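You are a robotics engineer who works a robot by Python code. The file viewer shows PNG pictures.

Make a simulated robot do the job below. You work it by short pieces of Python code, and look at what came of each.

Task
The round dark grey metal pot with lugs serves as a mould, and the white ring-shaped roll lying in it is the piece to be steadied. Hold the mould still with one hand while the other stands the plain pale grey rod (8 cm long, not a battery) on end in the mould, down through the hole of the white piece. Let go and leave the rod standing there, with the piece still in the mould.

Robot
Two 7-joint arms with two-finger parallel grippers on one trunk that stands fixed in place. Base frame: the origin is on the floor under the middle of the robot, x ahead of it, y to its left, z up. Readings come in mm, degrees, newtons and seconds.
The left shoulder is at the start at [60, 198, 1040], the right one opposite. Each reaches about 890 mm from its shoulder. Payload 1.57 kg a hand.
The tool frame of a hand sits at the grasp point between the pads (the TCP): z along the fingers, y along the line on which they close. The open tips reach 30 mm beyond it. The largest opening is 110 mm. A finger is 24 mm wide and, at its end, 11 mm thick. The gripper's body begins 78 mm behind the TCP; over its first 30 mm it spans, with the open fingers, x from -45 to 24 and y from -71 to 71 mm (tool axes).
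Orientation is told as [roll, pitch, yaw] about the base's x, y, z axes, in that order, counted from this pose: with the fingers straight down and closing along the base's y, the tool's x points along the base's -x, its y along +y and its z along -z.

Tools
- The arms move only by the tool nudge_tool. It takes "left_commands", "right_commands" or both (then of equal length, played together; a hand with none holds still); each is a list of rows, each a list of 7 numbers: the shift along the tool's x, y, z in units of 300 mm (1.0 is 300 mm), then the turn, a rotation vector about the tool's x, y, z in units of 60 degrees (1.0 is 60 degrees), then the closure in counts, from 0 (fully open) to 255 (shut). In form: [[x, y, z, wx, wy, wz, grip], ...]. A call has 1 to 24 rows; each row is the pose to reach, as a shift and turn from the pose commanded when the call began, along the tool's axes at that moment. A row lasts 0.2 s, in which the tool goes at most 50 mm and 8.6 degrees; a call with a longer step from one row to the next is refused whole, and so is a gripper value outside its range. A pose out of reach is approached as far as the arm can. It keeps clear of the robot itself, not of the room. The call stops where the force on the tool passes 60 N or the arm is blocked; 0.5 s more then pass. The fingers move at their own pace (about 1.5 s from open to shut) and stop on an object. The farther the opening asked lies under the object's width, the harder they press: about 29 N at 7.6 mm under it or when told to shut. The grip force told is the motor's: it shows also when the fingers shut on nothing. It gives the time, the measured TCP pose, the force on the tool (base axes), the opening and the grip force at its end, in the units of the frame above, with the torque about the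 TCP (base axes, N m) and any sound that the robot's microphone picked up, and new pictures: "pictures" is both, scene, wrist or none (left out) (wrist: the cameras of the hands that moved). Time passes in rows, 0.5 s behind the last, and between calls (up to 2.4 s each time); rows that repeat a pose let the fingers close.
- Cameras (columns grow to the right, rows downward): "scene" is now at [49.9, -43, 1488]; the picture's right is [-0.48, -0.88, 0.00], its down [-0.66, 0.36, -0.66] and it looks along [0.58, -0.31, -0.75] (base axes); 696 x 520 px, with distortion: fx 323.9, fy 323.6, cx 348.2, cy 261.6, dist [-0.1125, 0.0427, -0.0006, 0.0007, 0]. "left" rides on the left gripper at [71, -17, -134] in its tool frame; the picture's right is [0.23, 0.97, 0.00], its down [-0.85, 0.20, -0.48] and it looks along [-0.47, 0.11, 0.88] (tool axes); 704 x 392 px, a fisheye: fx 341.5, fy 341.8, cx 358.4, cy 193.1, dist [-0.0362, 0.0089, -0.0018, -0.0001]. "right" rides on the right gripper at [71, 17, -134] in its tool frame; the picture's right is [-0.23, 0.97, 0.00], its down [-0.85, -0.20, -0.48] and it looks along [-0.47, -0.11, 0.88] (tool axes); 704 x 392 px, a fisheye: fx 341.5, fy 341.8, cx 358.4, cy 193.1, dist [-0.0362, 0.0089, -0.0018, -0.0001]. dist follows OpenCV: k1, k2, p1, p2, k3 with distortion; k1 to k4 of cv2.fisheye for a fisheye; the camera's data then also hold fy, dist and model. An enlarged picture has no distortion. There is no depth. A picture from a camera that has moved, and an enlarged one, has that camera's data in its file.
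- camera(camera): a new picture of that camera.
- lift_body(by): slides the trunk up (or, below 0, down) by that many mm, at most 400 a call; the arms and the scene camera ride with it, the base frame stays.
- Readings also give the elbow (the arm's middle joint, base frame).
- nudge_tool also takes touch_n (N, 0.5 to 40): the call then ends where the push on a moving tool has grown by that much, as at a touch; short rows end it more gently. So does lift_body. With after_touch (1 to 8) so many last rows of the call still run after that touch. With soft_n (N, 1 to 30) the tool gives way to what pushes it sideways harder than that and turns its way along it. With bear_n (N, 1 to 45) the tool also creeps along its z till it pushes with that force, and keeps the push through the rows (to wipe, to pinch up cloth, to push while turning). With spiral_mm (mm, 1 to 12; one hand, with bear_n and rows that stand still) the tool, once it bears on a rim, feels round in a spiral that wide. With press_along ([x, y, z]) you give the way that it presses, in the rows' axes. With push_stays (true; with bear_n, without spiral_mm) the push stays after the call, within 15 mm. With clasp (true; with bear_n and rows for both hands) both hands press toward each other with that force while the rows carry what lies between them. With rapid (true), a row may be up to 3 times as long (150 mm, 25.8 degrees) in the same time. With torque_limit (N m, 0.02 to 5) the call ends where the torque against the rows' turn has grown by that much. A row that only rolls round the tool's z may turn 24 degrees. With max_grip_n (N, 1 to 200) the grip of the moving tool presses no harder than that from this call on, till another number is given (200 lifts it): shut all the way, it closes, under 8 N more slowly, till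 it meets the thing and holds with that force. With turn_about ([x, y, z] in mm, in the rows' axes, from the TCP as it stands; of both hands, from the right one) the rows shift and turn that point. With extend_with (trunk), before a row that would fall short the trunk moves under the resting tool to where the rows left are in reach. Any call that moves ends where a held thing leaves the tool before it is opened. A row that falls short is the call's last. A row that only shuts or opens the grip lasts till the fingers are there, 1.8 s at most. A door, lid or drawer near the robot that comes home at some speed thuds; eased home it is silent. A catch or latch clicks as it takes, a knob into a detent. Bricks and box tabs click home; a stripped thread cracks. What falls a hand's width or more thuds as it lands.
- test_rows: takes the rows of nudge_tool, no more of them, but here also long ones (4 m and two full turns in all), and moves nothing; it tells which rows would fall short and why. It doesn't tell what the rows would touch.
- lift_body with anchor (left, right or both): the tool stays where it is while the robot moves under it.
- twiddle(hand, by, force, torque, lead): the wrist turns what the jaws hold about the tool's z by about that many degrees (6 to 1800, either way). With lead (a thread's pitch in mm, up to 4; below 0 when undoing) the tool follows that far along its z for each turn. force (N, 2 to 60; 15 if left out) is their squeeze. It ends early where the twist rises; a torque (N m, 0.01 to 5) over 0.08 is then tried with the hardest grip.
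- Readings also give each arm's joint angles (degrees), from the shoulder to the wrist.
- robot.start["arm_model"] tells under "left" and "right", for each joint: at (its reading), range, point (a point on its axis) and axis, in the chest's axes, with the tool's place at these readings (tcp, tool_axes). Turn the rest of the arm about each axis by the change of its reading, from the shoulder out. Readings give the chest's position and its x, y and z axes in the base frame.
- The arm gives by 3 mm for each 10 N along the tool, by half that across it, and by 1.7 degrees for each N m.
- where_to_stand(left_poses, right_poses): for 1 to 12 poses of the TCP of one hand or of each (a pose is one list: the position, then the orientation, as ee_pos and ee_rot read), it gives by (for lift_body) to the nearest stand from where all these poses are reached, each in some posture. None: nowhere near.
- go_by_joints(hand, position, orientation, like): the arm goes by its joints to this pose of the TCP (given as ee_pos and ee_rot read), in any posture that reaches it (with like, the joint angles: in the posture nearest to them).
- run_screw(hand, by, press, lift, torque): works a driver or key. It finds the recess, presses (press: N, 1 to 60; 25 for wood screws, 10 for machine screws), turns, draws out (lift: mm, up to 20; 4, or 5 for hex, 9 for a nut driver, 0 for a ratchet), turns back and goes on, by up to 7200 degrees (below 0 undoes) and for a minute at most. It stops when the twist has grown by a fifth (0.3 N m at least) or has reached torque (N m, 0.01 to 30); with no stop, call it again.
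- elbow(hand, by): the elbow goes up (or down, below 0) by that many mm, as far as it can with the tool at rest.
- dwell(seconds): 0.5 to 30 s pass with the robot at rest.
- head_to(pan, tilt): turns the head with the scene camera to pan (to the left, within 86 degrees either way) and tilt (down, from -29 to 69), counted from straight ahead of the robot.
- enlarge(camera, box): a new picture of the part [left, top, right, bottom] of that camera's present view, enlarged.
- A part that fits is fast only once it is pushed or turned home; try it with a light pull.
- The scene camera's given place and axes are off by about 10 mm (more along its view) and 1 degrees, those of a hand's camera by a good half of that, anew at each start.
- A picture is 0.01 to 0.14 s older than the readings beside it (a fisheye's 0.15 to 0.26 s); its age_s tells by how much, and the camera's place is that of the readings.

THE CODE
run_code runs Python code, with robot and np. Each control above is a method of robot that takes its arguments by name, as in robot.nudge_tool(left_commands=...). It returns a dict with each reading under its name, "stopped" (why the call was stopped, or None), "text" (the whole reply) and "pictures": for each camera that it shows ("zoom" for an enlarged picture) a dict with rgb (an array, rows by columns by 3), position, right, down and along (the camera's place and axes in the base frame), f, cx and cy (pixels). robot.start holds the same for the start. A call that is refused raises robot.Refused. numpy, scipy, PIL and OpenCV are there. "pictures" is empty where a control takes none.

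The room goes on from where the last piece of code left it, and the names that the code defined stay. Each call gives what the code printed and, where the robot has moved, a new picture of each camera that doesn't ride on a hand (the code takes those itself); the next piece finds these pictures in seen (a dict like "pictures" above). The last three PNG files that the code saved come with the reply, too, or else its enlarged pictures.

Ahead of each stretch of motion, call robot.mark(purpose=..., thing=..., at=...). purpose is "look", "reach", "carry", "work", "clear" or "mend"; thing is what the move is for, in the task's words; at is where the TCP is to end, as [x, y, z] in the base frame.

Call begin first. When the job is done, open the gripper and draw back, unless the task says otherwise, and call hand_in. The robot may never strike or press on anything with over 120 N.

Request:
begin()

```text
The code runs in /workdir/runs/start0.
time: 0.0
left_ee_pos: [458.5, 58.8, 934.2]
left_ee_rot: [0.0, 0.0, 0.1]
left_ft_force: [-0.2, 0.6, -0.1]
left_wrist_torque: [0.0, -0.01, -0.03]
left_grip_width: 109.8
left_grasp_force: 0.0
left_joint angles: [-24.0, 23.3, 0.2, 106.6, -21.2, 60.4, 36.4]
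left_elbow: [201.5, 230.4, 1314.8]
right_ee_pos: [457.5, -355.6, 934.9]
right_ee_rot: [-0.1, 0.1, 0.0]
right_ft_force: [-0.2, -0.2, -0.6]
right_wrist_torque: [0.01, -0.02, 0.03]
right_grip_width: 110.0
right_grasp_force: 0.1
right_joint angles: [7.7, 10.4, -7.2, 105.4, -20.8, 60.7, -5.1]
right_elbow: [150.6, -316.9, 1313.1]
trunk travel left (down, up): [-488.0, 102.0]
chest position: [1.0, -0.8, 1039.5]
chest axes: [[1.0, -0.0002, -0.0015], [0.0002, 1.0, 0.0007], [0.0015, -0.0007, 1.0]]
head pan, tilt: [-28.4, 48.6]
at 0 s; pictures: scene
```

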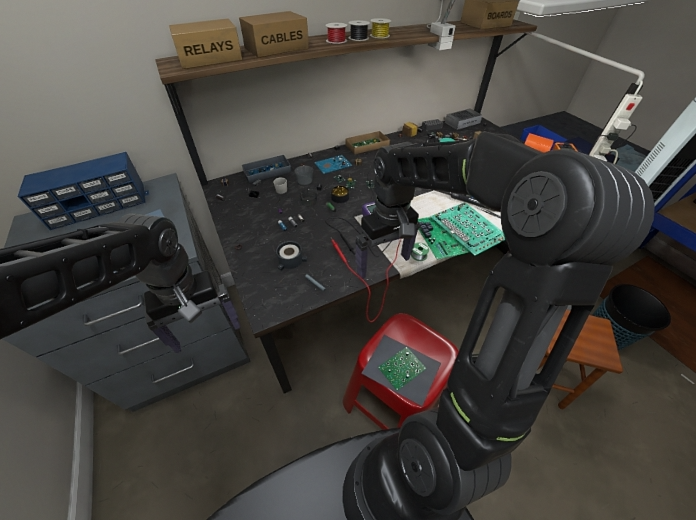

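```python
print(robot.start.keys())
print(robot.start['arm_model'])
from PIL import Image
import cv2
s=robot.start['pictures']['scene']
print({k:v for k,v in s.items() if k!='rgb'})
r=robot.enlarge(camera='scene',box=[240,190,380,310])
z1=r['pictures']['zoom']
print({k:v for k,v in z1.items() if k!='rgb'}, z1['rgb'].shape)
r=robot.enlarge(camera='scene',box=[265,230,335,300])
z2=r['pictures']['zoom']
print(r['text'])
```

```text
dict_keys(['stopped', 'text', 'time', 'left_ee_pos', 'left_ee_rot', 'left_ft_force', 'left_wrist_torque', 'left_grip_width', 'left_grasp_force', 'left_joint angles', 'left_elbow', 'right_ee_pos', 'right_ee_rot', 'right_ft_force', 'right_wrist_torque', 'right_grip_width', 'right_grasp_force', 'right_joint angles', 'right_elbow', 'trunk travel left (down, up)', 'chest position', 'chest axes', 'head pan, tilt', 'pictures', 'arm_model'])
{'left': {'at': [-24.02, 23.27, 0.22, 106.59, -21.2, 60.39, 36.43], 'range': [[-129.0, 129.0], [-84.0, 118.0], [-147.0, 147.0], [2.0, 147.0], [-164.0, 164.0], [-81.0, 81.0], [-172.0, 172.0]], 'point': [[58.6, 144.0, -150.3], [58.4, 199.1, 0.2], [91.6, 214.3, 85.1], [199.3, 232.1, 274.5], [295.5, 177.4, 251.0], [455.1, 59.7, 138.8], [455.2, 59.6, 68.8]], 'axis': [[-0.0014, 0.3435, 0.9392], [0.4075, 0.8578, -0.3132], [-0.3594, -0.1646, -0.9186], [0.4107, 0.856, -0.3141], [-0.7005, 0.5167, 0.4923], [0.594, 0.8045, 0.0008], [-0.0022, 0.0006, 1.0]], 'slides': [False, False, False, False, False, False, False], 'tcp': [455.6, 59.5, -104.2], 'tool_axes': [[-1.0, 0.0002, -0.0022], [0.0002, 1.0, -0.0006], [0.0022, -0.0006, -1.0]]}, 'right': {'at': [7.74, 10.36, -7.22, 105.39, -20.82, 60.68, -5.09], 'range': [[-129.0, 129.0], [-84.0, 118.0], [-147.0, 147.0], [2.0, 147.0], [-164.0, 164.0], [-81.0, 81.0], [-172.0, 172.0]], 'point':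 [[58.6, -142.9, -150.1], [58.4, -197.7, 0.5], [74.7, -230.9, 85.1], [147.2, -314.9, 273.5], [255.6, -337.5, 250.7], [453.7, -355.2, 139.5], [453.8, -355.2, 69.5]], 'axis': [[0.0014, 0.3423, -0.9396], [0.1342, 0.931, 0.3394], [0.1768, -0.3595, 0.9163], [0.2558, 0.9157, 0.3099], [0.8694, -0.0777, -0.4879], [0.0889, 0.996, -0.0004], [0.0021, -0.0006, -1.0]], 'slides': [False, False, False, False, False, False, False], 'tcp': [454.2, -355.3, -103.5], 'tool_axes': [[-1.0, 0.0002, -0.0021], [0.0002, 1.0, -0.0006], [0.0021, -0.0006, -1.0]]}}
{'position': array([  49.9,  -43. , 1488. ]), 'right': array([-4.754e-01, -8.798e-01,  1.000e-04]), 'down': array([-0.6606,  0.3569, -0.6605]), 'along': array([ 0.5811, -0.3141, -0.7508]), 'f': 323.9, 'cx': 348.2, 'cy': 261.6, 'fy': 323.6, 'dist': array([-0.1125,  0.0427, -0.0006,  0.0007,  0.    ]), 'model': 'radial', 'age_s': 0.052}
{'position': array([  49.9,  -43. , 1488. ]), 'right': array([-4.754e-01, -8.798e-01,  1.000e-04]), 'down': array([-0.6606,  0.3569, -0.6605]), 'along': array([ 0.5811, -0.3141, -0.7508]), 'f': 1371.7, 'cx': 513.4, 'cy': 308.7, 'age_s': 0.052} (517, 696, 3)
7.31 times; it has an f, cx and cy of its own
at 0 s; pictures: 002_zoom.png, 003_zoom.png
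```

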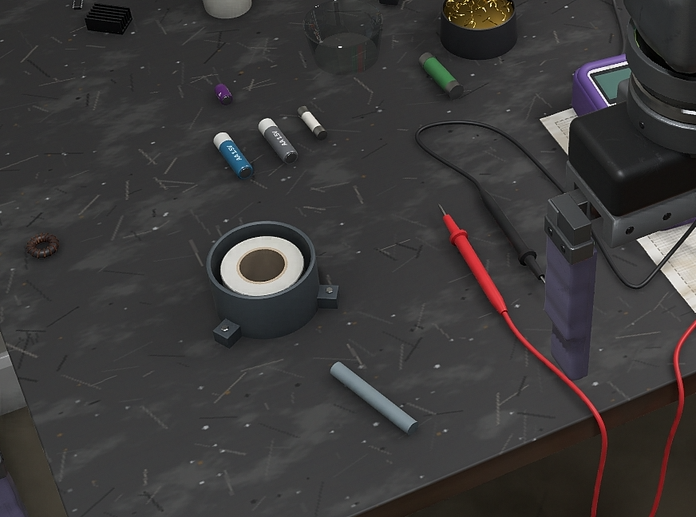

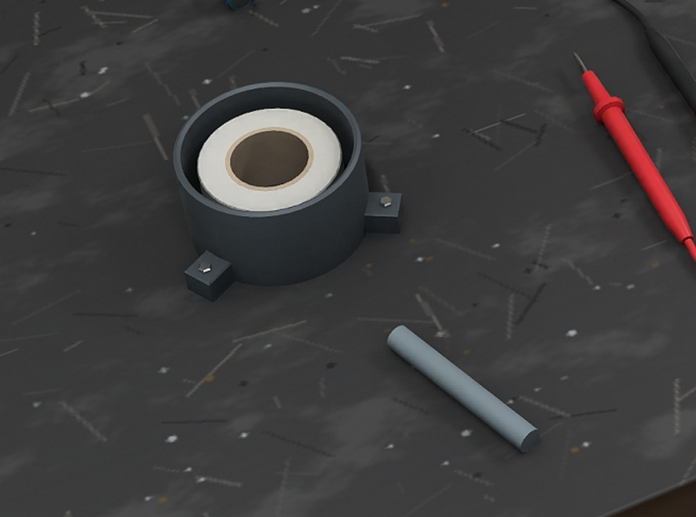

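```python
L0=robot.camera(camera='left')['pictures']['left']
R0=robot.camera(camera='right')['pictures']['right']
def info(p): return {k:v for k,v in p.items() if k!='rgb'}
print(info(L0)); print(info(R0)); print(info(z2))
Image.fromarray(L0['rgb']).save('L0.png'); Image.fromarray(R0['rgb']).save('R0.png')
```

```text
{'position': array([ 387.6,   41.1, 1068.7]), 'right': array([-2.266e-01,  9.739e-01,  7.000e-04]), 'down': array([0.8552, 0.1986, 0.4787]), 'along': array([ 0.466,  0.109, -0.878]), 'f': 341.5, 'cx': 358.4, 'cy': 193.1, 'fy': 341.8, 'dist': array([-0.0362,  0.0089, -0.0018, -0.0001]), 'model': 'fisheye', 'age_s': 0.196}
{'position': array([ 387.2, -340.1, 1069.2]), 'right': array([2.286e-01, 9.736e-01, 8.000e-04]), 'down': array([ 0.8552, -0.2012,  0.4776]), 'along': array([ 0.4651, -0.1085, -0.8786]), 'f': 341.5, 'cx': 358.4, 'cy': 193.1, 'fy': 341.8, 'dist': array([-0.0362,  0.0089, -0.0018, -0.0001]), 'model': 'fisheye', 'age_s': 0.218}
{'position': array([  49.9,  -43. , 1488. ]), 'right': array([-4.754e-01, -8.798e-01,  1.000e-04]), 'down': array([-0.6606,  0.3569, -0.6605]), 'along': array([ 0.5811, -0.3141, -0.7508]), 'f': 2368.8, 'cx': 703.3, 'cy': 233.3, 'age_s': 0.052}
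at 0 s; pictures: L0.png, R0.png
```

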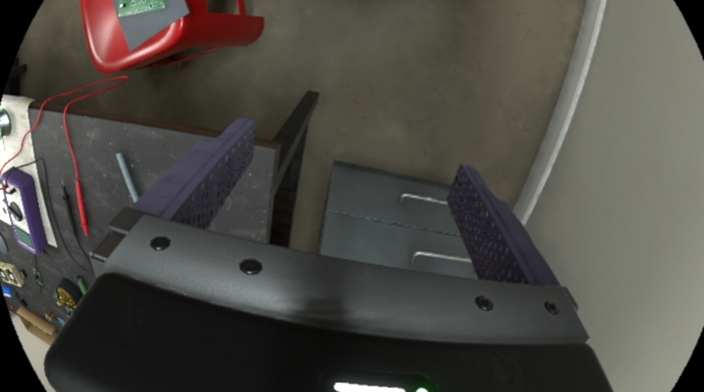

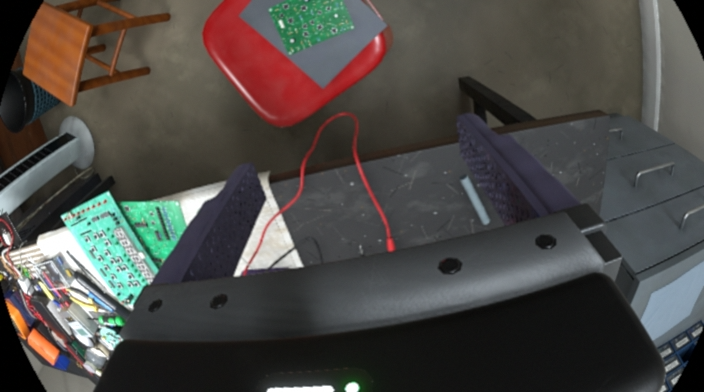

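```python
zl=robot.enlarge(camera='left',box=[90,135,170,215])['pictures']['zoom']
zr=robot.enlarge(camera='right',box=[435,160,515,240])['pictures']['zoom']
z3=robot.enlarge(camera='scene',box=[270,235,310,275])['pictures']['zoom']
print(info(zl),zl['rgb'].shape); print(info(zr)); print(info(z3))
```

```text
{'position': array([ 387.6,   41.1, 1068.7]), 'right': array([-2.266e-01,  9.739e-01,  7.000e-04]), 'down': array([0.8552, 0.1986, 0.4787]), 'along': array([ 0.466,  0.109, -0.878]), 'f': 1653.4, 'cx': 1735.9, 'cy': 469.7, 'age_s': 0.196} (704, 704, 3)
{'position': array([ 387.2, -340.1, 1069.2]), 'right': array([2.286e-01, 9.736e-01, 8.000e-04]), 'down': array([ 0.8552, -0.2012,  0.4776]), 'along': array([ 0.4651, -0.1085, -0.8786]), 'f': 2579.0, 'cx': -590.1, 'cy': 294.2, 'age_s': 0.218}
{'position': array([  49.9,  -43. , 1488. ]), 'right': array([-4.754e-01, -8.798e-01,  1.000e-04]), 'down': array([-0.6606,  0.3569, -0.6605]), 'along': array([ 0.5811, -0.3141, -0.7508]), 'f': 4147.9, 'cx': 1097.4, 'cy': 343.6, 'age_s': 0.052}
at 0 s; pictures: 006_zoom.png, 007_zoom.png, 008_zoom.png
```

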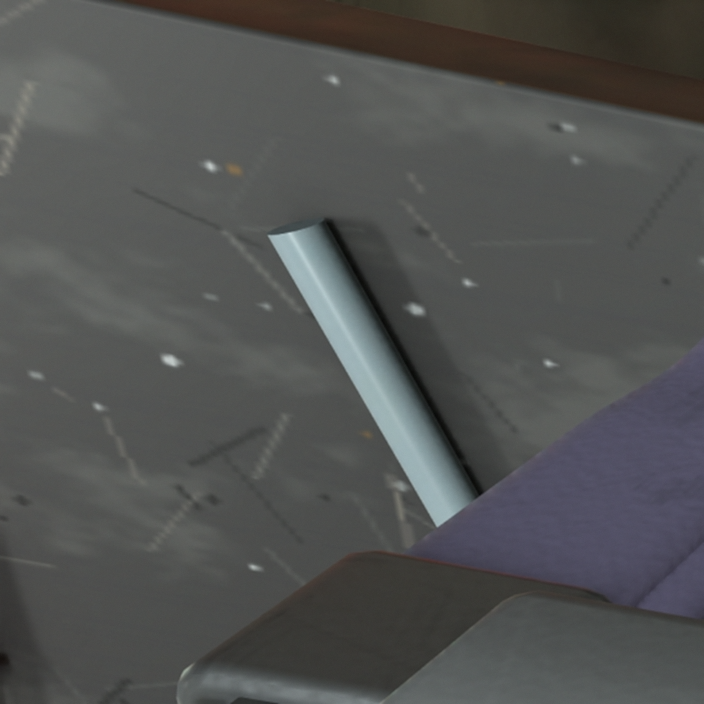

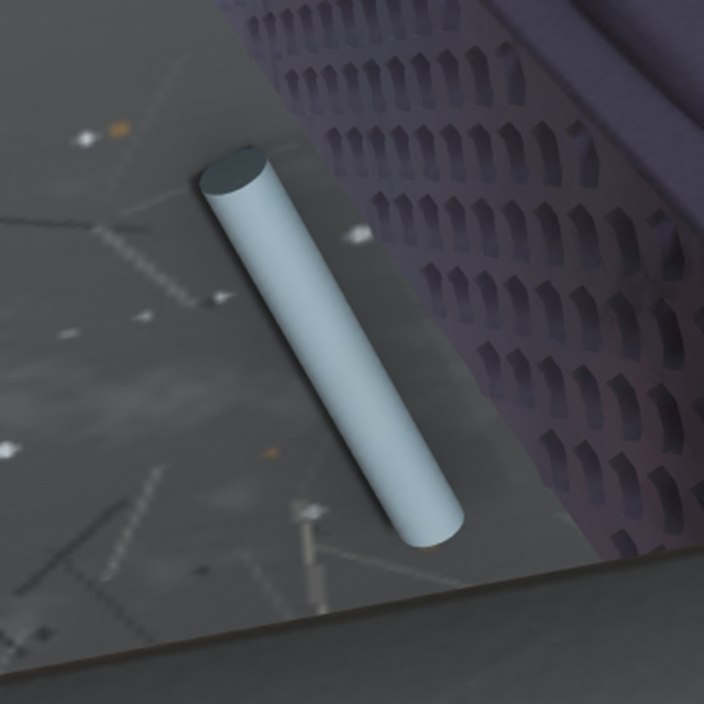

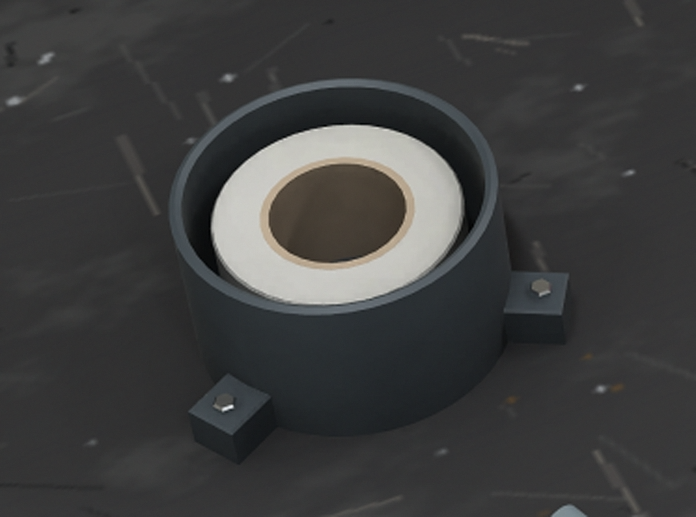

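```python
def ray(p,u,v):
    if p.get('model')=='fisheye':
        K=np.array([[p['f'],0,p['cx']],[0,p['fy'],p['cy']],[0,0,1.]])
        x,y=cv2.fisheye.undistortPoints(np.array([[[u,v]]],float),K,np.array(p['dist'],float))[0,0]
    elif p.get('model')=='radial':
        K=np.array([[p['f'],0,p['cx']],[0,p['fy'],p['cy']],[0,0,1.]])
        x,y=cv2.undistortPoints(np.array([[[u,v]]],float),K,np.array(p['dist'],float))[0,0]
    else:
        x,y=(u-p['cx'])/p['f'],(v-p['cy'])/p['f']
    d=np.array(p['right'])*x+np.array(p['down'])*y+np.array(p['along'])
    return np.array(p['position'],float),d/np.linalg.norm(d)
def tri(*rs):
    A=np.zeros((3,3));b=np.zeros(3)
    for o,d in rs:
        M=np.eye(3)-np.outer(d,d);A+=M;b+=M@o
    X=np.linalg.solve(A,b)
    return X.round(1),[round(float(np.linalg.norm(np.cross(X-o,d))),1) for o,d in rs]
def onz(p,u,v,z):
    o,d=ray(p,u,v);return o+d*(z-o[2])/d[2]
def proj(p,X):
    X=np.atleast_2d(X)-p['position']
    c=np.stack([X@p['right'],X@p['down'],X@p['along']],1)
    if p.get('model')=='fisheye':
        K=np.array([[p['f'],0,p['cx']],[0,p['fy'],p['cy']],[0,0,1.]])
        return cv2.fisheye.projectPoints(c[None],np.zeros(3),np.zeros(3),K,np.array(p['dist'],float))[0][0]
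    if p.get('model')=='radial':
        K=np.array([[p['f'],0,p['cx']],[0,p['fy'],p['cy']],[0,0,1.]])
        return cv2.projectPoints(c,np.zeros(3),np.zeros(3),K,np.array(p['dist'],float))[0][:,0]
    return np.stack([c[:,0]/c[:,2]*p['f']+p['cx'],c[:,1]/c[:,2]*p['f']+p['cy']],1)
print('near end',tri(ray(zl,297,227),ray(zr,234,171)),tri(ray(zl,297,227),ray(zr,234,171),ray(z2,530,440)))
print('orange speck',tri(ray(zl,234,169),ray(zr,120,130)),tri(ray(zl,234,169),ray(zr,120,130),ray(z2,575,450)))
print('white speck',tri(ray(zl,209,165),ray(zr,86,138)),tri(ray(zl,209,165),ray(zr,86,138),ray(z2,587,444)))
print('white speck2',tri(ray(zl,414,309),ray(zr,359,234)))
print('white speck3',tri(ray(zl,171,360),ray(zr,6,450)),tri(ray(zl,171,360),ray(zr,6,450),ray(z2,572,333)))
print('orange2',tri(ray(zl,366,435),ray(zr,270,453)))
print('far end',tri(ray(zr,432,525),ray(z2,398,337)))
```

```text
near end (array([ 591.9, -253.6,  703.3]), [2.4, 2.4]) (array([ 591.8, -254.2,  703.4]), [2.5, 2.4, 1.0])
orange speck (array([ 583.1, -269.5,  698.2]), [2.3, 2.3]) (array([ 582.9, -270. ,  697.9]), [2.6, 2.0, 1.0])
white speck (array([ 583.3, -274.9,  698.2]), [2.3, 2.3]) (array([ 583.1, -275.5,  698. ]), [2.7, 2.1, 1.1])
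white speck2 (array([ 610.5, -233.7,  698.6]), [2.4, 2.4])
white speck3 (array([ 639. , -294.3,  697.8]), [2.3, 2.3]) (array([ 638.7, -295.3,  697.7]), [2.6, 2.3, 1.8])
orange2 (array([ 649.8, -250.6,  698.1]), [2.4, 2.4])
far end (array([ 661.6, -227.9,  708.6]), [1.2, 1.2])
at 0 s; pictures: none, as the robot has not moved
```

```python
ZT=698
for nm,p,a,b in [('zr',zr,(234,171),(432,525)),('z2',z2,(530,440),(398,337))]:
    A=onz(p,*a,ZT+6);B=onz(p,*b,ZT+6);print(nm,A.round(1),B.round(1),np.linalg.norm(B-A),np.degrees(np.arctan2(*(B-A)[[1,0]])))
A=onz(zl,297,227,704);B=onz(zl,459,511,704);print(A,B,np.degrees(np.arctan2(*(B-A)[[1,0]])))
# diameter
o,d1=ray(zr,201,184);_,d2=ray(zr,267,158);print('diam',np.arccos(d1@d2)*np.linalg.norm(np.array([592,-254,704])-o))
from scipy.optimize import least_squares
def fitc(p,pts,z):
    P=np.array([onz(p,u,v,z) for u,v in pts])[:,:2]
    r=least_squares(lambda q:np.linalg.norm(P-q[:2],axis=1)-q[2],[*P.mean(0),30])
    return r.x.round(1),np.abs(r.fun).max().round(2)
rim=[(170,215),(499,188),(345,79),(320,315),(215,122),(450,112),(230,295),(440,277)]
base=[(340,436),(275,429),(420,420),(480,379),(503,345),(210,375)]
print('base',fitc(z3,base,ZT))
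for z in [735,740,745,750,755]:
    print(z,'rim',fitc(z3,rim,z))
hole=[(268,218),(406,206),(342,163),(333,263)]
roll=[(212,226),(463,205),(350,124),(320,304)]
for z in [725,730,735,740,745]:
    print(z,'hole',fitc(z3,hole,z),'roll',fitc(z3,roll,z))
for pt in [(238,463),(194,440),(272,430),(564,343),(505,341)]: print(pt,onz(z3,*pt,ZT).round(1))
for pt in [(234,434),(191,410),(229,374),(271,397),(563,314),(568,273),(505,313)]: print(pt,onz(z3,*pt,ZT+12).round(1))
```

```text
zr [ 588.7 -254.1  704. ] [ 663.5 -226.7  704. ] 79.64991366344948 20.085624921974325
z2 [ 591.3 -255.   704. ] [ 666.7 -229.1  704. ] 79.77060565369808 18.934675981135207
[ 594.25266621 -253.96697276  704.        ] [ 666.3539537  -227.47266224  704.        ] 20.17634090661915
diam 10.674452074430068
base (array([ 758.7, -211. ,   39.5]), np.float64(0.53))
735 rim (array([ 767.2, -213.6,   40.5]), np.float64(1.49))
740 rim (array([ 762.4, -212.5,   40.2]), np.float64(1.48))
745 rim (array([ 757.7, -211.4,   39.9]), np.float64(1.47))
750 rim (array([ 752.9, -210.2,   39.7]), np.float64(1.46))
755 rim (array([ 748.2, -209.1,   39.4]), np.float64(1.45))
725 hole (array([ 770.2, -214.5,   17.3]), np.float64(0.01)) roll (array([ 770.2, -214.7,   31.2]), np.float64(0.17))
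730 hole (array([ 765.5, -213.4,   17.2]), np.float64(0.01)) roll (array([ 765.5, -213.6,   31. ]), np.float64(0.17))
735 hole (array([ 760.8, -212.3,   17.1]), np.float64(0.01)) roll (array([ 760.8, -212.5,   30.8]), np.float64(0.17))
740 hole (array([ 756.1, -211.2,   16.9]), np.float64(0.01)) roll (array([ 756.1, -211.4,   30.6]), np.float64(0.17))
745 hole (array([ 751.4, -210.1,   16.8]), np.float64(0.01)) roll (array([ 751.3, -210.2,   30.4]), np.float64(0.17))
(238, 463) [ 727.8 -167.7  698. ]
(194, 440) [ 740.  -160.7  698. ]
(272, 430) [ 733.9 -179.   698. ]
(564, 343) [ 725.8 -254.5  698. ]
(505, 341) [ 733.6 -241.6  698. ]
(234, 434) [ 726.7 -168.2  710. ]
(191, 410) [ 739.  -161.7  710. ]
(229, 374) [ 745.7 -174.1  710. ]
(271, 397) [ 733.6 -180.5  710. ]
(563, 314) [ 724.6 -255.   710. ]
(568, 273) [ 736.9 -261.7  710. ]
(505, 313) [ 731.9 -242.3  710. ]
at 0 s; pictures: none, as the robot has not moved
```

```python
zf=robot.enlarge(camera='scene',box=[340,195,440,290])['pictures']['zoom']
zg=robot.enlarge(camera='scene',box=[120,240,260,370])['pictures']['zoom']
zh=robot.enlarge(camera='right',box=[440,100,580,240])['pictures']['zoom']
for p in (zf,zg,zh): print(info(p))
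```

```text
{'position': array([  49.9,  -43. , 1488. ]), 'right': array([-4.754e-01, -8.798e-01,  1.000e-04]), 'down': array([-0.6606,  0.3569, -0.6605]), 'along': array([ 0.5811, -0.3141, -0.7508]), 'f': 1742.2, 'cx': 120.1, 'cy': 362.9, 'age_s': 0.052}
{'position': array([  49.9,  -43. , 1488. ]), 'right': array([-4.754e-01, -8.798e-01,  1.000e-04]), 'down': array([-0.6606,  0.3569, -0.6605]), 'along': array([ 0.5811, -0.3141, -0.7508]), 'f': 1213.6, 'cx': 969.1, 'cy': 84.7, 'age_s': 0.052}
{'position': array([ 387.2, -340.1, 1069.2]), 'right': array([2.286e-01, 9.736e-01, 8.000e-04]), 'down': array([ 0.8552, -0.2012,  0.4776]), 'along': array([ 0.4651, -0.1085, -0.8786]), 'f': 1263.6, 'cx': -308.9, 'cy': 460.3, 'age_s': 0.218}
at 0 s; pictures: 009_zoom.png, 010_zoom.png, 011_zoom.png
```

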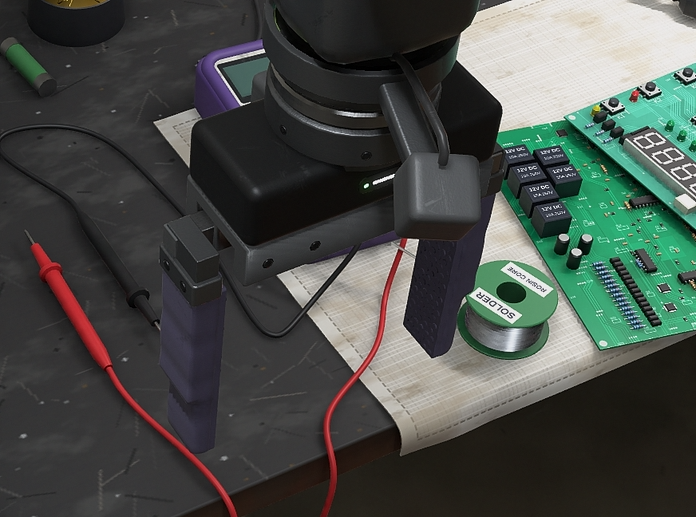

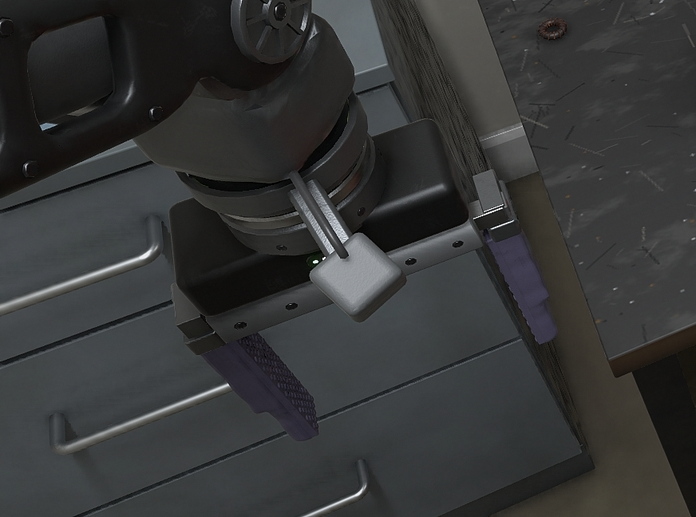

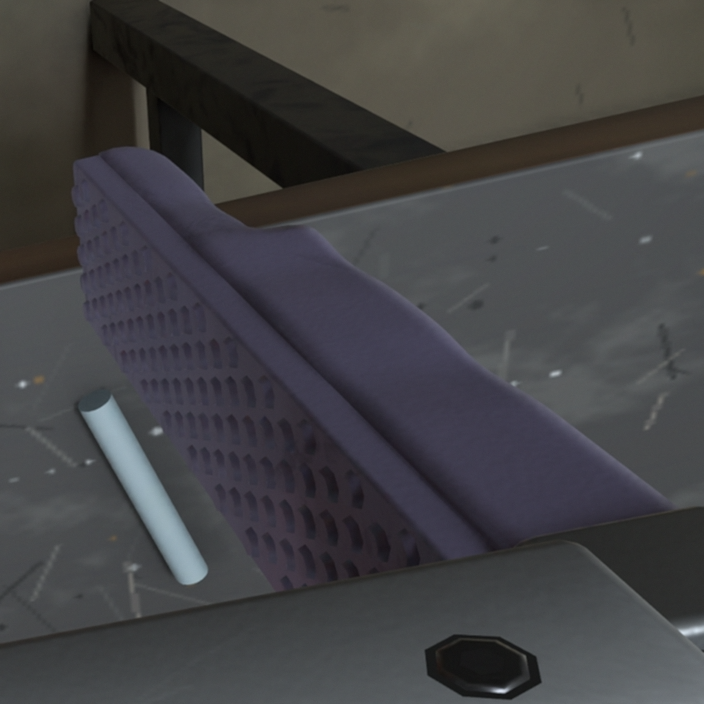

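```python
from scipy.spatial.transform import Rotation as Rot, Slerp
R00=np.diag([-1.,1,-1])
def Rm(rpy): return Rot.from_euler('xyz',rpy,degrees=True).as_matrix()@R00
def rpy(R): return Rot.from_matrix(R@R00).as_euler('xyz',degrees=True)
st=robot.start
Rr=Rm(st['right_ee_rot']);pr=np.array(st['right_ee_pos'])
for pt in [(74,163),(86,318)]:
    o,d=ray(zh,*pt);o=Rr.T@(o-pr);d=Rr.T@d
    print('tip corner tool',(o+d*(55-o[1])/d[1]).round(1))
for pt in [(404,324),(433,358)]:
    o,d=ray(zf,*pt);o=Rr.T@(o-pr);d=Rr.T@d
    print('tip corner tool (scene)',(o+d*(30-o[2])/d[2]).round(1))
AM=st['arm_model'];C0=np.array(st['chest position']);CA=np.array(st['chest axes']).T
def fk(h,q,dz=0):
    m=AM[h];R=np.eye(3);t=np.zeros(3);pts=[]
    for i in range(7):
        a=np.array(m['axis'][i]);a=a/np.linalg.norm(a);p=np.array(m['point'][i])
        pts.append(R@p+t)
        Ri=Rot.from_rotvec(a*np.radians(q[i]-m['at'][i])).as_matrix()
        t=R@(p-Ri@p)+t;R=R@Ri
    P=R@np.array(m['tcp'])+t;RT=R@np.array(m['tool_axes']).T
    c=C0+[0,0,dz]
    return CA@P+c,CA@RT,np.array(pts)@CA.T+c
def ik(h,P,R,q0,dz=0):
    m=AM[h];lo,hi=np.array(m['range']).T
    def f(q):
        p,r,_=fk(h,q,dz)
        return np.r_[p-P,200*Rot.from_matrix(r@R.T).as_rotvec(),0.01*(q-q0)]
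    r=least_squares(f,np.clip(q0,lo+1,hi-1),bounds=(lo,hi))
    return r.x,np.linalg.norm(r.fun[:6])
print(fk('left',AM['left']['at'])[0],fk('right',AM['right']['at'])[0])
POT=np.array([758.,-211,0])
for dz in [0,-100]:
  for yaw in [-30,-45,-60]:
    for tilt in [50,55,60,65]:
        R=Rm([0,-tilt,yaw]);P=POT+[0,0,728]-15*R[:,2]
        q,e=ik('left',P,R,np.array(AM['left']['at']),dz)
        print('L',dz,yaw,tilt,q.round(0),round(e,1),fk('left',q,dz)[2][3].round(0))
```

```text
tip corner tool [14.1 55.  32.7]
tip corner tool [-9.3 55.  33.9]
tip corner tool (scene) [ -3.1 -56.   30. ]
tip corner tool (scene) [ 20.2 -55.6  30. ]
[456.4556   58.68182 934.65825] [ 454.97369 -356.11839  935.06999]
L 0 -30 50 [-28.  92.  -8.  40. -36.   9.  26.] 0.0 [ 333.   53. 1042.]
L 0 -30 55 [-33.  92. -21.  46. -24.  -3.  28.] 0.0 [ 323.   35. 1050.]
L 0 -30 60 [-36.  94. -26.  50.  -9. -11.  20.] 0.0 [ 317.   25. 1048.]
L 0 -30 65 [-35.  94. -25.  52.  -1. -19.  10.] 0.0 [ 318.   27. 1043.]
L 0 -45 50 [-12.  96.  25.  33. -31.  17. -22.] 0.0 [ 352.  102. 1008.]
L 0 -45 55 [ -8.  95.  29.  40. -42.   9. -17.] 0.0 [ 358.  122. 1007.]
L 0 -45 60 [-20.  92.  -5.  44. -79. -13.  54.] 0.0 [ 349.   88. 1033.]
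L 0 -45 65 [-15.  92.   3.  46. -61. -16.  28.] 0.0 [ 354.  104. 1023.]
L 0 -60 50 [-13. 104.  24.  13.  -1.  35. -62.] 11.2 [339.  85. 969.]
L 0 -60 55 [-20. 107. -49.  13. -89. -39. 101.] 6.5 [339.  90. 961.]
L 0 -60 60 [-19. 108. -45.  13. -84. -38.  92.] 3.4 [338.  95. 953.]
L 0 -60 65 [-17. 109. -40.  13. -79. -38.  82.] 2.1 [337.  99. 943.]
L -100 -30 50 [-30.  78.  -4.  50. -37.  14.  25.] 0.0 [ 329.   67. 1017.]
L -100 -30 55 [-35.  78. -16.  56. -31.   2.  30.] 0.0 [ 318.   51. 1028.]
L -100 -30 60 [-40.  79. -24.  61. -18.  -7.  24.] 0.0 [ 307.   34. 1029.]
L -100 -30 65 [-41.  80. -26.  64.  -7. -16.  16.] 0.0 [ 304.   28. 1025.]
L -100 -45 50 [-15.  81.  21.  45. -32.  20. -13.] 0.0 [356. 119. 986.]
L -100 -45 55 [-11.  80.  24.  51. -40.  12.  -8.] 0.0 [359. 136. 988.]
L -100 -45 60 [-26.  77.  -9.  56. -87. -13.  67.] 0.0 [ 339.   89. 1017.]
L -100 -45 65 [-13.  78.  13.  59. -57.  -9.  17.] 0.0 [358. 136. 997.]
L -100 -60 50 [-15.  93.  27.  17.  -9.  42. -52.] 0.1 [350.  91. 925.]
L -100 -60 55 [ -7.  89.  38.  32. -17.  31. -54.] 0.0 [362. 132. 938.]
L -100 -60 60 [-27.  87. -30.  39. -94. -39.  85.] 0.0 [344.  78. 970.]
L -100 -60 65 [-24.  85. -22.  42. -89. -37.  73.] 0.0 [349.  91. 972.]
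at 0 s; pictures: none, as the robot has not moved
```

```python
RN=np.array([591.,-254.3,703.5]);ang=19.8;u=np.array([np.cos(np.radians(ang)),np.sin(np.radians(ang)),0])
q0=np.array(AM['right']['at'])
for th in [20,30,40]:
    Rg=Rm([0,-th,ang]);Pg=RN+10*u-26*Rg[:,2]
    qg,e=ik('right',Pg,Rg,q0)
    print('grasp',th,qg.round(0),round(e,1))
    for phi in [40,50,60]:
        Rf=Rm([0,90-th,phi-180]);Pf=POT+[0,0,772]-26*Rf[:,2]
        rv=Rot.from_matrix(Rf@Rg.T).as_rotvec()
        q=qg.copy();em=0
        for s in np.linspace(0,1,20):
            R=Rot.from_rotvec(rv*s).as_matrix()@Rg;P=(Pg+[0,0,60])*(1-s)+(Pf+[0,0,60])*s
            q,e=ik('right',P,R,q);em=max(em,e)
        q2,e2=ik('right',Pf,Rf,q)
        print('   ',phi,'turn',np.degrees(np.linalg.norm(rv)).round(0),(rv/np.linalg.norm(rv)).round(2),q.round(0),round(em,1),q2.round(0),round(e2,1))
```

```text
grasp 20 [ 13.  44.  -1. 100. -26.  17. -12.] 0.0
    40 turn 166.0 [ 0.62  0.36 -0.7 ] [40. 58. 29. 78. 60. 30. 50.] 0.0 [41. 67. 28. 72. 60. 31. 45.] 0.0
    50 turn 159.0 [ 0.59  0.41 -0.69] [35. 63. 21. 63. 49. 46. 61.] 0.0 [36. 71. 21. 57. 48. 47. 58.] 0.0
    60 turn 152.0 [ 0.56  0.47 -0.68] [31. 73. 20. 41. 38. 63. 71.] 0.0 [31. 84. 19. 27. 37. 67. 69.] 0.0
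grasp 30 [ 19.  42.   2. 108. -29.   2. -14.] 0.0
    40 turn 166.0 [ 0.62  0.36 -0.7 ] [32. 53. 21. 77. 47. 27. 69.] 0.0 [35. 62. 23. 73. 47. 26. 63.] 0.0
    50 turn 159.0 [ 0.59  0.41 -0.69] [29. 58. 17. 63. 39. 43. 74.] 0.0 [31. 66. 17. 59. 39. 42. 70.] 0.0
    60 turn 152.0 [ 0.56  0.47 -0.68] [27. 68. 15. 43. 32. 60. 78.] 0.0 [28. 77. 15. 35. 31. 61. 75.] 0.0
grasp 40 [ 25.  42.   4. 113. -35. -13. -13.] 0.0
    40 turn 166.0 [ 0.62  0.36 -0.7 ] [23. 51. 12. 73. 32. 29. 92.] 0.0 [26. 58. 15. 70. 32. 26. 86.] 0.0
    50 turn 159.0 [ 0.59  0.41 -0.69] [24. 57. 13. 60. 26. 43. 90.] 0.0 [26. 64. 14. 57. 26. 41. 85.] 0.0
    60 turn 152.0 [ 0.56  0.47 -0.68] [23. 66. 14. 42. 21. 60. 88.] 0.0 [24. 73. 14. 37. 21. 58. 85.] 0.0
at 0 s; pictures: none, as the robot has not moved
```

```python
from scipy.spatial import cKDTree
last=dict(robot.start)
def pose(h): return np.array(last[h+'_ee_pos'],float),Rm(last[h+'_ee_rot'])
def rows(h,path):
    p0,R0_=pose(h);out=[]
    for P,R,g in path:
        out.append([*map(float,R0_.T@(P-p0)/300),*map(float,np.degrees(Rot.from_matrix(R0_.T@R).as_rotvec())/60),float(g)])
    return out
def cnt(w): return float(np.clip(255*(1-w/110),0,255))
def ease(s): return s*s*(3-2*s)
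def rint(Ra,Rb,s): return Rot.from_rotvec(Rot.from_matrix(Rb@Ra.T).as_rotvec()*s).as_matrix()@Ra
def bez(pts,s):
    pts=[np.array(p,float) for p in pts]
    while len(pts)>1: pts=[a*(1-s)+b*s for a,b in zip(pts,pts[1:])]
    return pts[0]
def go(**k):
    global last
    r=robot.nudge_tool(**k);last.update({a:b for a,b in r.items()});print(r['text']);return r
def box(x0,x1,y0,y1,z0,z1,d=6):
    g=np.meshgrid(*[np.linspace(a,b,max(2,int((b-a)/d)+1)) for a,b in((x0,x1),(y0,y1),(z0,z1))])
    return np.stack([a.ravel() for a in g],1)
def handpts(h,w):
    cy=17 if h=='right' else -17
    return np.vstack([box(-12,12,w/2,w/2+16,-78,30),box(-12,12,-w/2-16,-w/2,-78,30),box(-45,24,-71,71,-125,-78),box(-48,48,-48,48,-280,-125,10),box(50,98,cy-22,cy+22,-172,-125)])
def W(h,P,R,w): return handpts(h,w)@R.T+P
def clear(A,B): return cKDTree(A).query(B)[0].min()
RL=Rm([0,-60,-47]);PL=POT+[0,0,736]-15*RL[:,2];PLpre=PL-75*RL[:,2]
TH=22;PHI=55
Rg=Rm([0,-TH,ang]);corner=RN+9*u;corner[2]=ZT+1.2;Pg=corner-Rg@[12,0,30];Pgpre=Pg-45*Rg[:,2]
rod_top_t=Rg.T@(RN-Pg);rod_bot_t=Rg.T@(RN+80*u-Pg)
Rf=Rm([0,90-TH,PHI-180]);Pf=POT+[0,0,702]-Rf@rod_bot_t
print(PL,PLpre,Pg,Pgpre,Pf,Pf+Rf@rod_top_t)
print('grasp/hold',clear(W('left',PL,RL,110),W('right',Pg,Rg,35)),'pre/pre',clear(W('left',PLpre,RL,110),W('right',Pgpre,Rg,35)),'final',clear(W('left',PL,RL,79),W('right',Pf,Rf,30)),clear(W('left',PL,RL,79),W('right',Pf+[0,0,55],Rf,11)))
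print('low',W('left',PL,RL,79)[:,2].min(),W('right',Pf,Rf,30)[:,2].min())
N=14
pl,Rl=pose('left');pr,Rr=pose('right')
pathL=[(bez([pl,PLpre-70*RL[:,2],PLpre],ease(s)),rint(Rl,RL,ease(s)),0) for s in np.arange(1,N+1)/N]
pathR=[(bez([pr,Pgpre-80*Rg[:,2],Pgpre],ease(s)),rint(Rr,Rg,ease(s)),cnt(110-74*min(1,s*1.4))) for s in np.arange(1,N+1)/N]
print([round(clear(W('left',*a[:2],110),W('right',*b[:2],60))) for a,b in zip(pathL,pathR)])
print(robot.test_rows(left_commands=rows('left',pathL+[(PL,RL,0)]),right_commands=rows('right',pathR+[(Pg,Rg,170)]))['text'])
print(robot.where_to_stand(left_poses=[[*map(float,PL),*map(float,rpy(RL))]],right_poses=[[*map(float,Pg),*map(float,rpy(Rg))],[*map(float,Pf),*map(float,rpy(Rf))]])['text'])
b=onz(zg,594,468,0);print('cabinet corner',b);o,d=ray(zg,388,66);print(o+d*(b[0]-o[0])/d[0]);print('table corner',onz(zg,609,360,698))
```

```text
[ 749.14058142 -201.49943673  743.5       ] [ 704.84348854 -153.99662037  781.        ] [ 599.36255623 -251.2892945   731.51079476] [ 583.50184994 -256.99950013  773.23406821] [ 741.93366816 -233.94509979  773.11199155] [ 758. -211.  782.]
grasp/hold 39.7149624156327 pre/pre 48.59005232767037 final 1.8378686106525992 36.60155023220304
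low 718.1076951545867 750.7475874903971
[265, 244, 215, 181, 146, 115, 90, 71, 59, 52, 49, 48, 49, 49]
every row is in reach
by: -200.0
cabinet corner [855.43067607  66.41810026   0.        ]
[855.43067607  57.00813815 759.43203862]
table corner [551.88919321 -18.51399591 698.        ]
at 0 s; pictures: scene
```

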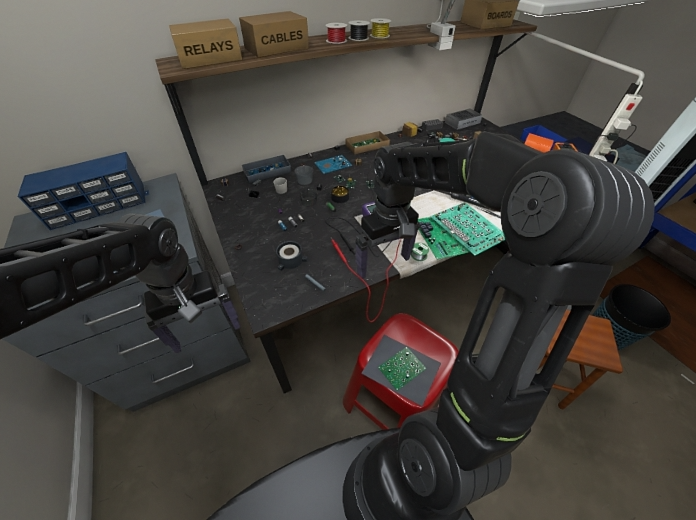

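```python
def P6(P,R): return [*map(float,P),*map(float,rpy(R))]
def planL(tilt,yaw,z=735,s=14):
    R=Rm([0,-tilt,yaw]);return POT+[0,0,z]-(30-s)*R[:,2],R
def planR(TH,PHI,e=7):
    Rg=Rm([0,-TH,ang]);c=RN+e*u;c[2]=ZT+1.2;Pg=c-Rg@[12,0,30]
    bt=Rg.T@(RN+80*u-Pg);Rf=Rm([0,90-TH,PHI-180]);return Pg,Rg,POT+[0,0,702]-Rf@bt,Rf
for tilt,yaw in [(60,-40),(60,-47),(65,-40),(65,-47),(65,-55),(68,-47)]:
    P,R=planL(tilt,yaw)
    print('L',tilt,yaw,robot.where_to_stand(left_poses=[P6(P,R)])['text'],'low',W('left',P,R,79)[:,2].min().round())
    for TH in [25,30,35,40]:
        print('    TH',TH,[round(clear(W('left',P,R,79),W('right',*planR(TH,ph)[2:],22))) for ph in (45,50,55,60,65)])
for TH in [25,30,35,40]:
    print(TH,[robot.where_to_stand(right_poses=[P6(*planR(TH,ph)[2:])])['text'] for ph in (45,50,55,60,65)])
```

```text
L 60 -40 by: -100.0 low 718.0
    TH 25 [4, 4, 6, 5, 7]
    TH 30 [6, 7, 7, 8, 8]
    TH 35 [8, 9, 9, 9, 9]
    TH 40 [8, 11, 11, 11, 11]
L 60 -47 by: -100.0 low 718.0
    TH 25 [4, 5, 5, 7, 7]
    TH 30 [7, 7, 8, 8, 8]
    TH 35 [9, 10, 9, 10, 10]
    TH 40 [12, 11, 11, 11, 11]
L 65 -40 by: -200.0 low 706.0
    TH 25 [7, 7, 7, 8, 8]
    TH 30 [10, 10, 10, 10, 10]
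    TH 35 [13, 12, 12, 12, 12]
    TH 40 [15, 14, 14, 13, 13]
L 65 -47 by: -200.0 low 706.0
    TH 25 [8, 7, 8, 8, 9]
    TH 30 [10, 10, 10, 10, 10]
    TH 35 [12, 12, 12, 12, 11]
    TH 40 [14, 14, 13, 13, 13]
L 65 -55 by: -200.0 low 706.0
    TH 25 [8, 8, 8, 9, 9]
    TH 30 [10, 10, 10, 11, 10]
    TH 35 [12, 12, 11, 12, 12]
    TH 40 [13, 13, 13, 13, 13]
L 68 -47 by: -200.0 low 697.0
    TH 25 [9, 9, 10, 9, 10]
    TH 30 [12, 11, 11, 11, 11]
    TH 35 [14, 13, 13, 13, 13]
    TH 40 [16, 15, 15, 14, 14]
25 ['by: -100.0', 'by: -100.0', 'by: -100.0', 'by: None', 'by: None']
30 ['by: -100.0', 'by: -100.0', 'by: -100.0', 'by: None', 'by: None']
35 ['by: -100.0', 'by: -100.0', 'by: -100.0', 'by: None', 'by: None']
40 ['by: -100.0', 'by: -100.0', 'by: -100.0', 'by: None', 'by: None']
at 0 s; pictures: scene
```

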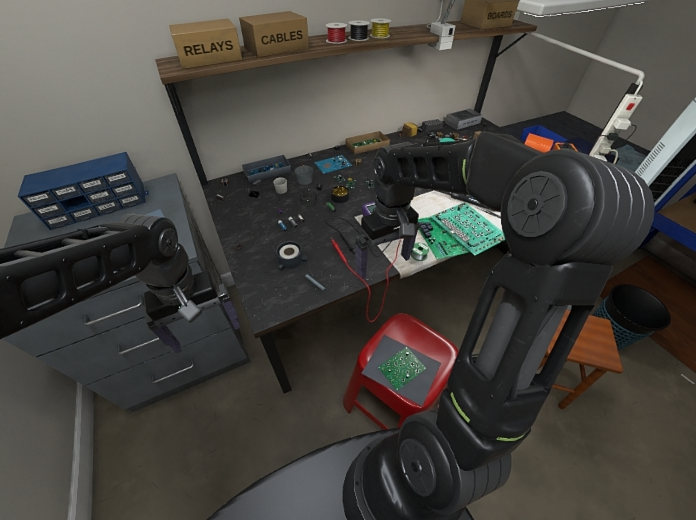

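```python
PL,RL=planL(61,-49,732,12);PLpre=PL-70*RL[:,2]
for TH,PHI in [(30,50),(35,50),(35,54)]:
    Pg,Rg,Pf,Rf=planR(TH,PHI)
    print(TH,PHI,clear(W('left',PL,RL,79),W('right',Pf,Rf,22)),W('left',PL,RL,79)[:,2].min())
    Rmid=rint(Rg,Rf,.5)
    pR=[(Pg-45*Rg[:,2],Rg,170),(Pg,Rg,230),(Pg+[0,-20,60],Rg,230),(np.array([650,-330,830]),Rmid,230),(Pf+[-25,-50,60],Rf,230),(Pf+[0,0,55],Rf,230),(Pf,Rf,230),(Pf,Rf,200)]
    pL=[(PLpre,RL,0),(PL,RL,0)]+[(PL,RL,72)]*6
    print(robot.test_rows(left_commands=rows('left',pL),right_commands=rows('right',pR))['text'])
    print(robot.where_to_stand(left_poses=[P6(PL,RL)],right_poses=[P6(Pg,Rg),P6(Pf,Rf),P6(Pf+[0,0,55],Rf)])['text'])
```

```text
30 50 10.111222045216863 715.6150443955654
every row is in reach
by: -100.0
35 50 11.78505465846183 715.6150443955654
every row is in reach
by: -100.0
35 54 12.012233142584186 715.6150443955654
every row is in reach
by: -100.0
at 0 s; pictures: scene
```

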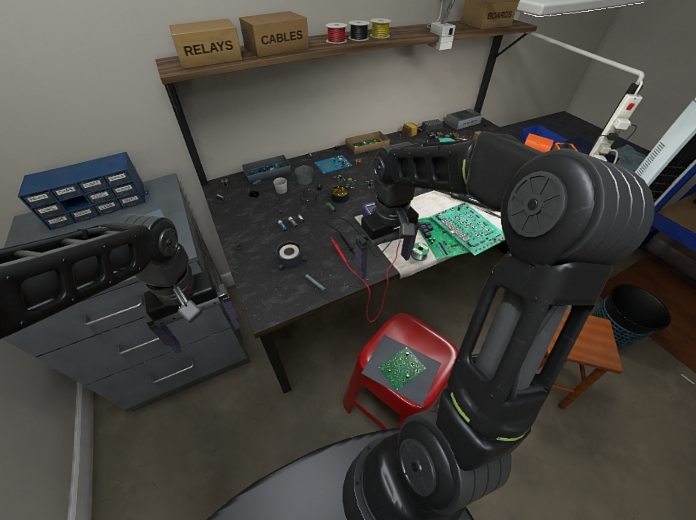

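```python
fr1=robot.enlarge(camera='right',box=[215,150,295,230])['pictures']['zoom']
fr2=robot.enlarge(camera='right',box=[430,100,510,180])['pictures']['zoom']
fl1=robot.enlarge(camera='left',box=[205,105,285,185])['pictures']['zoom']
fl2=robot.enlarge(camera='left',box=[420,150,500,230])['pictures']['zoom']
def draw(p,polys,col=(255,255,0)):
    im=np.ascontiguousarray(p['rgb']).copy()
    for X in polys:
        q=proj(p,np.array(X));cv2.polylines(im,[np.round(q*16).astype(np.int32)],False,col,1,cv2.LINE_AA,4)
    return im
def fingers(h,w=None):
    P,R=pose(h);w=last[h+'_grip_width'] if w is None else w
    return [np.array([[12,s*w/2,-30],[12,s*w/2,30],[-12,s*w/2,30],[-12,s*w/2,-30]])@R.T+P for s in(-1,1)]
Image.fromarray(np.hstack([draw(fr1,fingers('right')),draw(fr2,fingers('right'))])).save('fr.png')
Image.fromarray(np.hstack([draw(fl1,fingers('left')),draw(fl2,fingers('left'))])).save('fl.png')
```

```text
at 0 s; pictures: fr.png, fl.png
```

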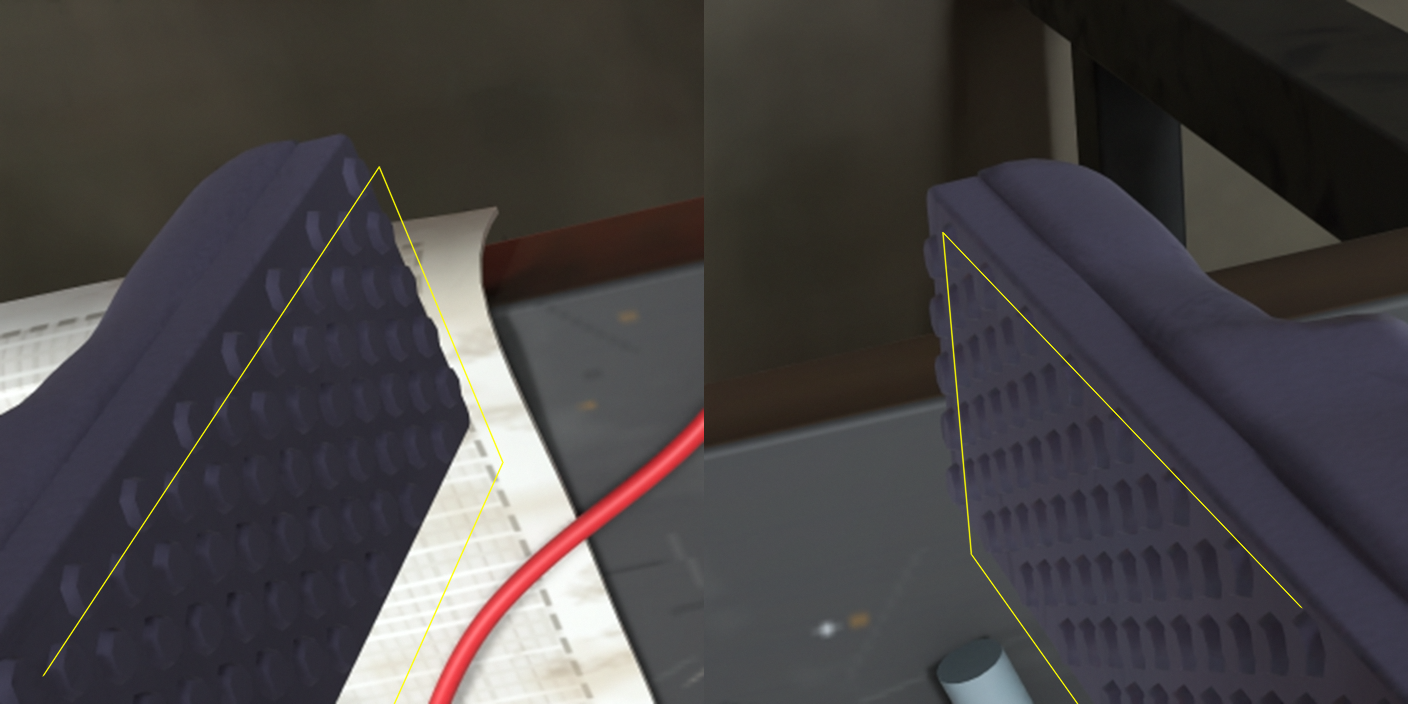

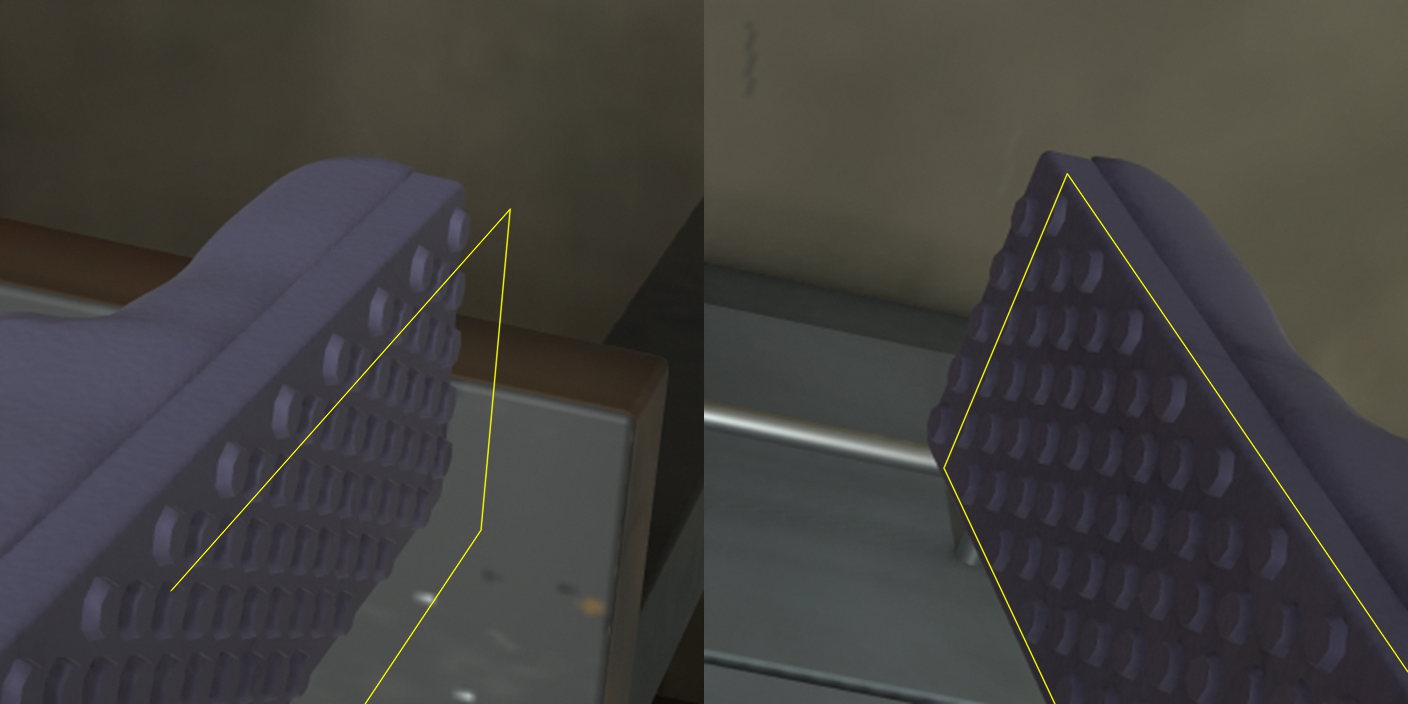

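```python
pose0={h:pose(h) for h in('left','right')}
TH,PHI=30,52
Pg,Rg,Pf,Rf=planR(TH,PHI);Pgpre=Pg-40*Rg[:,2]
robot.mark(purpose='reach',thing='mould (left hand) and rod (right hand)',at=[float(x) for x in Pg])
r=robot.lift_body(by=-100);last.update(r);print(r['text'])
pose1={h:pose(h) for h in('left','right')}
zl1=robot.enlarge(camera='left',box=[30,150,190,260])['pictures']['zoom']
zr1=robot.enlarge(camera='right',box=[380,150,560,260])['pictures']['zoom']
zs1=robot.enlarge(camera='scene',box=[255,205,345,280])['pictures']['zoom']
N=13
pl,Rl=pose('left');pr,Rr=pose('right')
pathL=[(bez([pl,PLpre-60*RL[:,2],PLpre],ease(s)),rint(Rl,RL,0.35*s+0.65*ease(s)),0) for s in np.arange(1,N+1)/N]
pathR=[(bez([pr,Pgpre-50*Rg[:,2],Pgpre],ease(s)),rint(Rr,Rg,ease(s)),cnt(110-76*min(1,s*1.4))) for s in np.arange(1,N+1)/N]
print([round(clear(W('left',*a[:2],110),W('right',*b[:2],60))) for a,b in zip(pathL,pathR)],[round(W('left',*a[:2],110)[:,2].min()) for a in pathL])
t=robot.test_rows(left_commands=rows('left',pathL),right_commands=rows('right',pathR))['text'];print(t)
if 'every row' in t:
    r=go(left_commands=rows('left',pathL),right_commands=rows('right',pathR))
    pose2={h:pose(h) for h in('left','right')}
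    L2=robot.camera(camera='left')['pictures']['left'];R2=robot.camera(camera='right')['pictures']['right']
    Image.fromarray(L2['rgb']).save('L2.png'); Image.fromarray(R2['rgb']).save('R2.png')
    print(PLpre,rpy(RL),Pgpre,rpy(Rg))
```

```text
time: 1.8
left_ee_pos: [459.2, 57.1, 834.8]
left_ee_rot: [0.1, 0.0, 0.1]
left_ft_force: [-0.4, 0.3, -0.4]
left_wrist_torque: [0.0, -0.02, -0.03]
left_grip_width: 109.8
left_grasp_force: 0.1
left_joint angles: [-23.8, 23.3, 0.5, 106.5, -21.3, 60.5, 36.5]
left_elbow: [203.0, 233.5, 1212.8]
right_ee_pos: [455.3, -356.3, 834.9]
right_ee_rot: [0.0, 0.1, 0.0]
right_ft_force: [-0.3, 0.0, -0.6]
right_wrist_torque: [0.04, 0.02, -0.01]
right_grip_width: 110.0
right_grasp_force: 0.0
right_joint angles: [8.0, 10.3, -7.0, 105.3, -20.8, 60.8, -5.1]
right_elbow: [147.1, -314.3, 1213.5]
trunk travel left (down, up): [-388.0, 202.0]
chest position: [2.5, -0.0, 939.8]
chest axes: [[1.0, 0.0, -0.0015], [0.0, 1.0, 0.0007], [0.0015, -0.0007, 1.0]]
head pan, tilt: [-28.4, 48.6]
[263, 240, 208, 172, 138, 109, 88, 76, 71, 70, 71, 69, 68] [802, 797, 790, 783, 775, 768, 761, 756, 752, 750, 749, 749, 750]
every row is in reach
time: 5.6
left_ee_pos: [704.6, -151.7, 775.9]
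left_ee_rot: [0.2, -61.0, -49.1]
left_ft_force: [0.8, -0.4, 0.1]
left_wrist_torque: [0.01, 0.01, 0.01]
left_grip_width: 109.8
left_grasp_force: 0.1
left_joint angles: [-1.6, 62.8, 24.3, 79.9, -44.9, -3.2, -5.6]
left_elbow: [349.2, 214.6, 1052.7]
right_ee_pos: [573.7, -261.0, 767.6]
right_ee_rot: [0.3, -29.9, 19.6]
right_ft_force: [-1.2, 0.3, 0.6]
right_wrist_torque: [0.05, -0.04, 0.0]
right_grip_width: 33.7
right_grasp_force: 0.0
right_joint angles: [16.1, 20.2, 4.8, 113.6, -12.5, 17.3, -25.7]
right_elbow: [195.2, -329.9, 1188.0]
left joints allow a turn about the tool's z of: [270.0, -350.0]
right joints allow a turn about the tool's z of: [260.0, -190.0]
trunk travel left (down, up): [-388.0, 202.0]
chest position: [1.8, -0.5, 940.1]
chest axes: [[1.0, 0.0, -0.0021], [0.0, 1.0, 0.0007], [0.0021, -0.0007, 1.0]]
head pan, tilt: [-28.4, 48.6]
[ 707.50541029 -152.91261926  774.66324658] [-3.18055468e-15 -6.10000000e+01 -4.90000000e+01] [ 574.43325824 -260.26439404  765.82177826] [  0.  -30.   19.8]
at 6 s; pictures: scene, L2.png, R2.png
```

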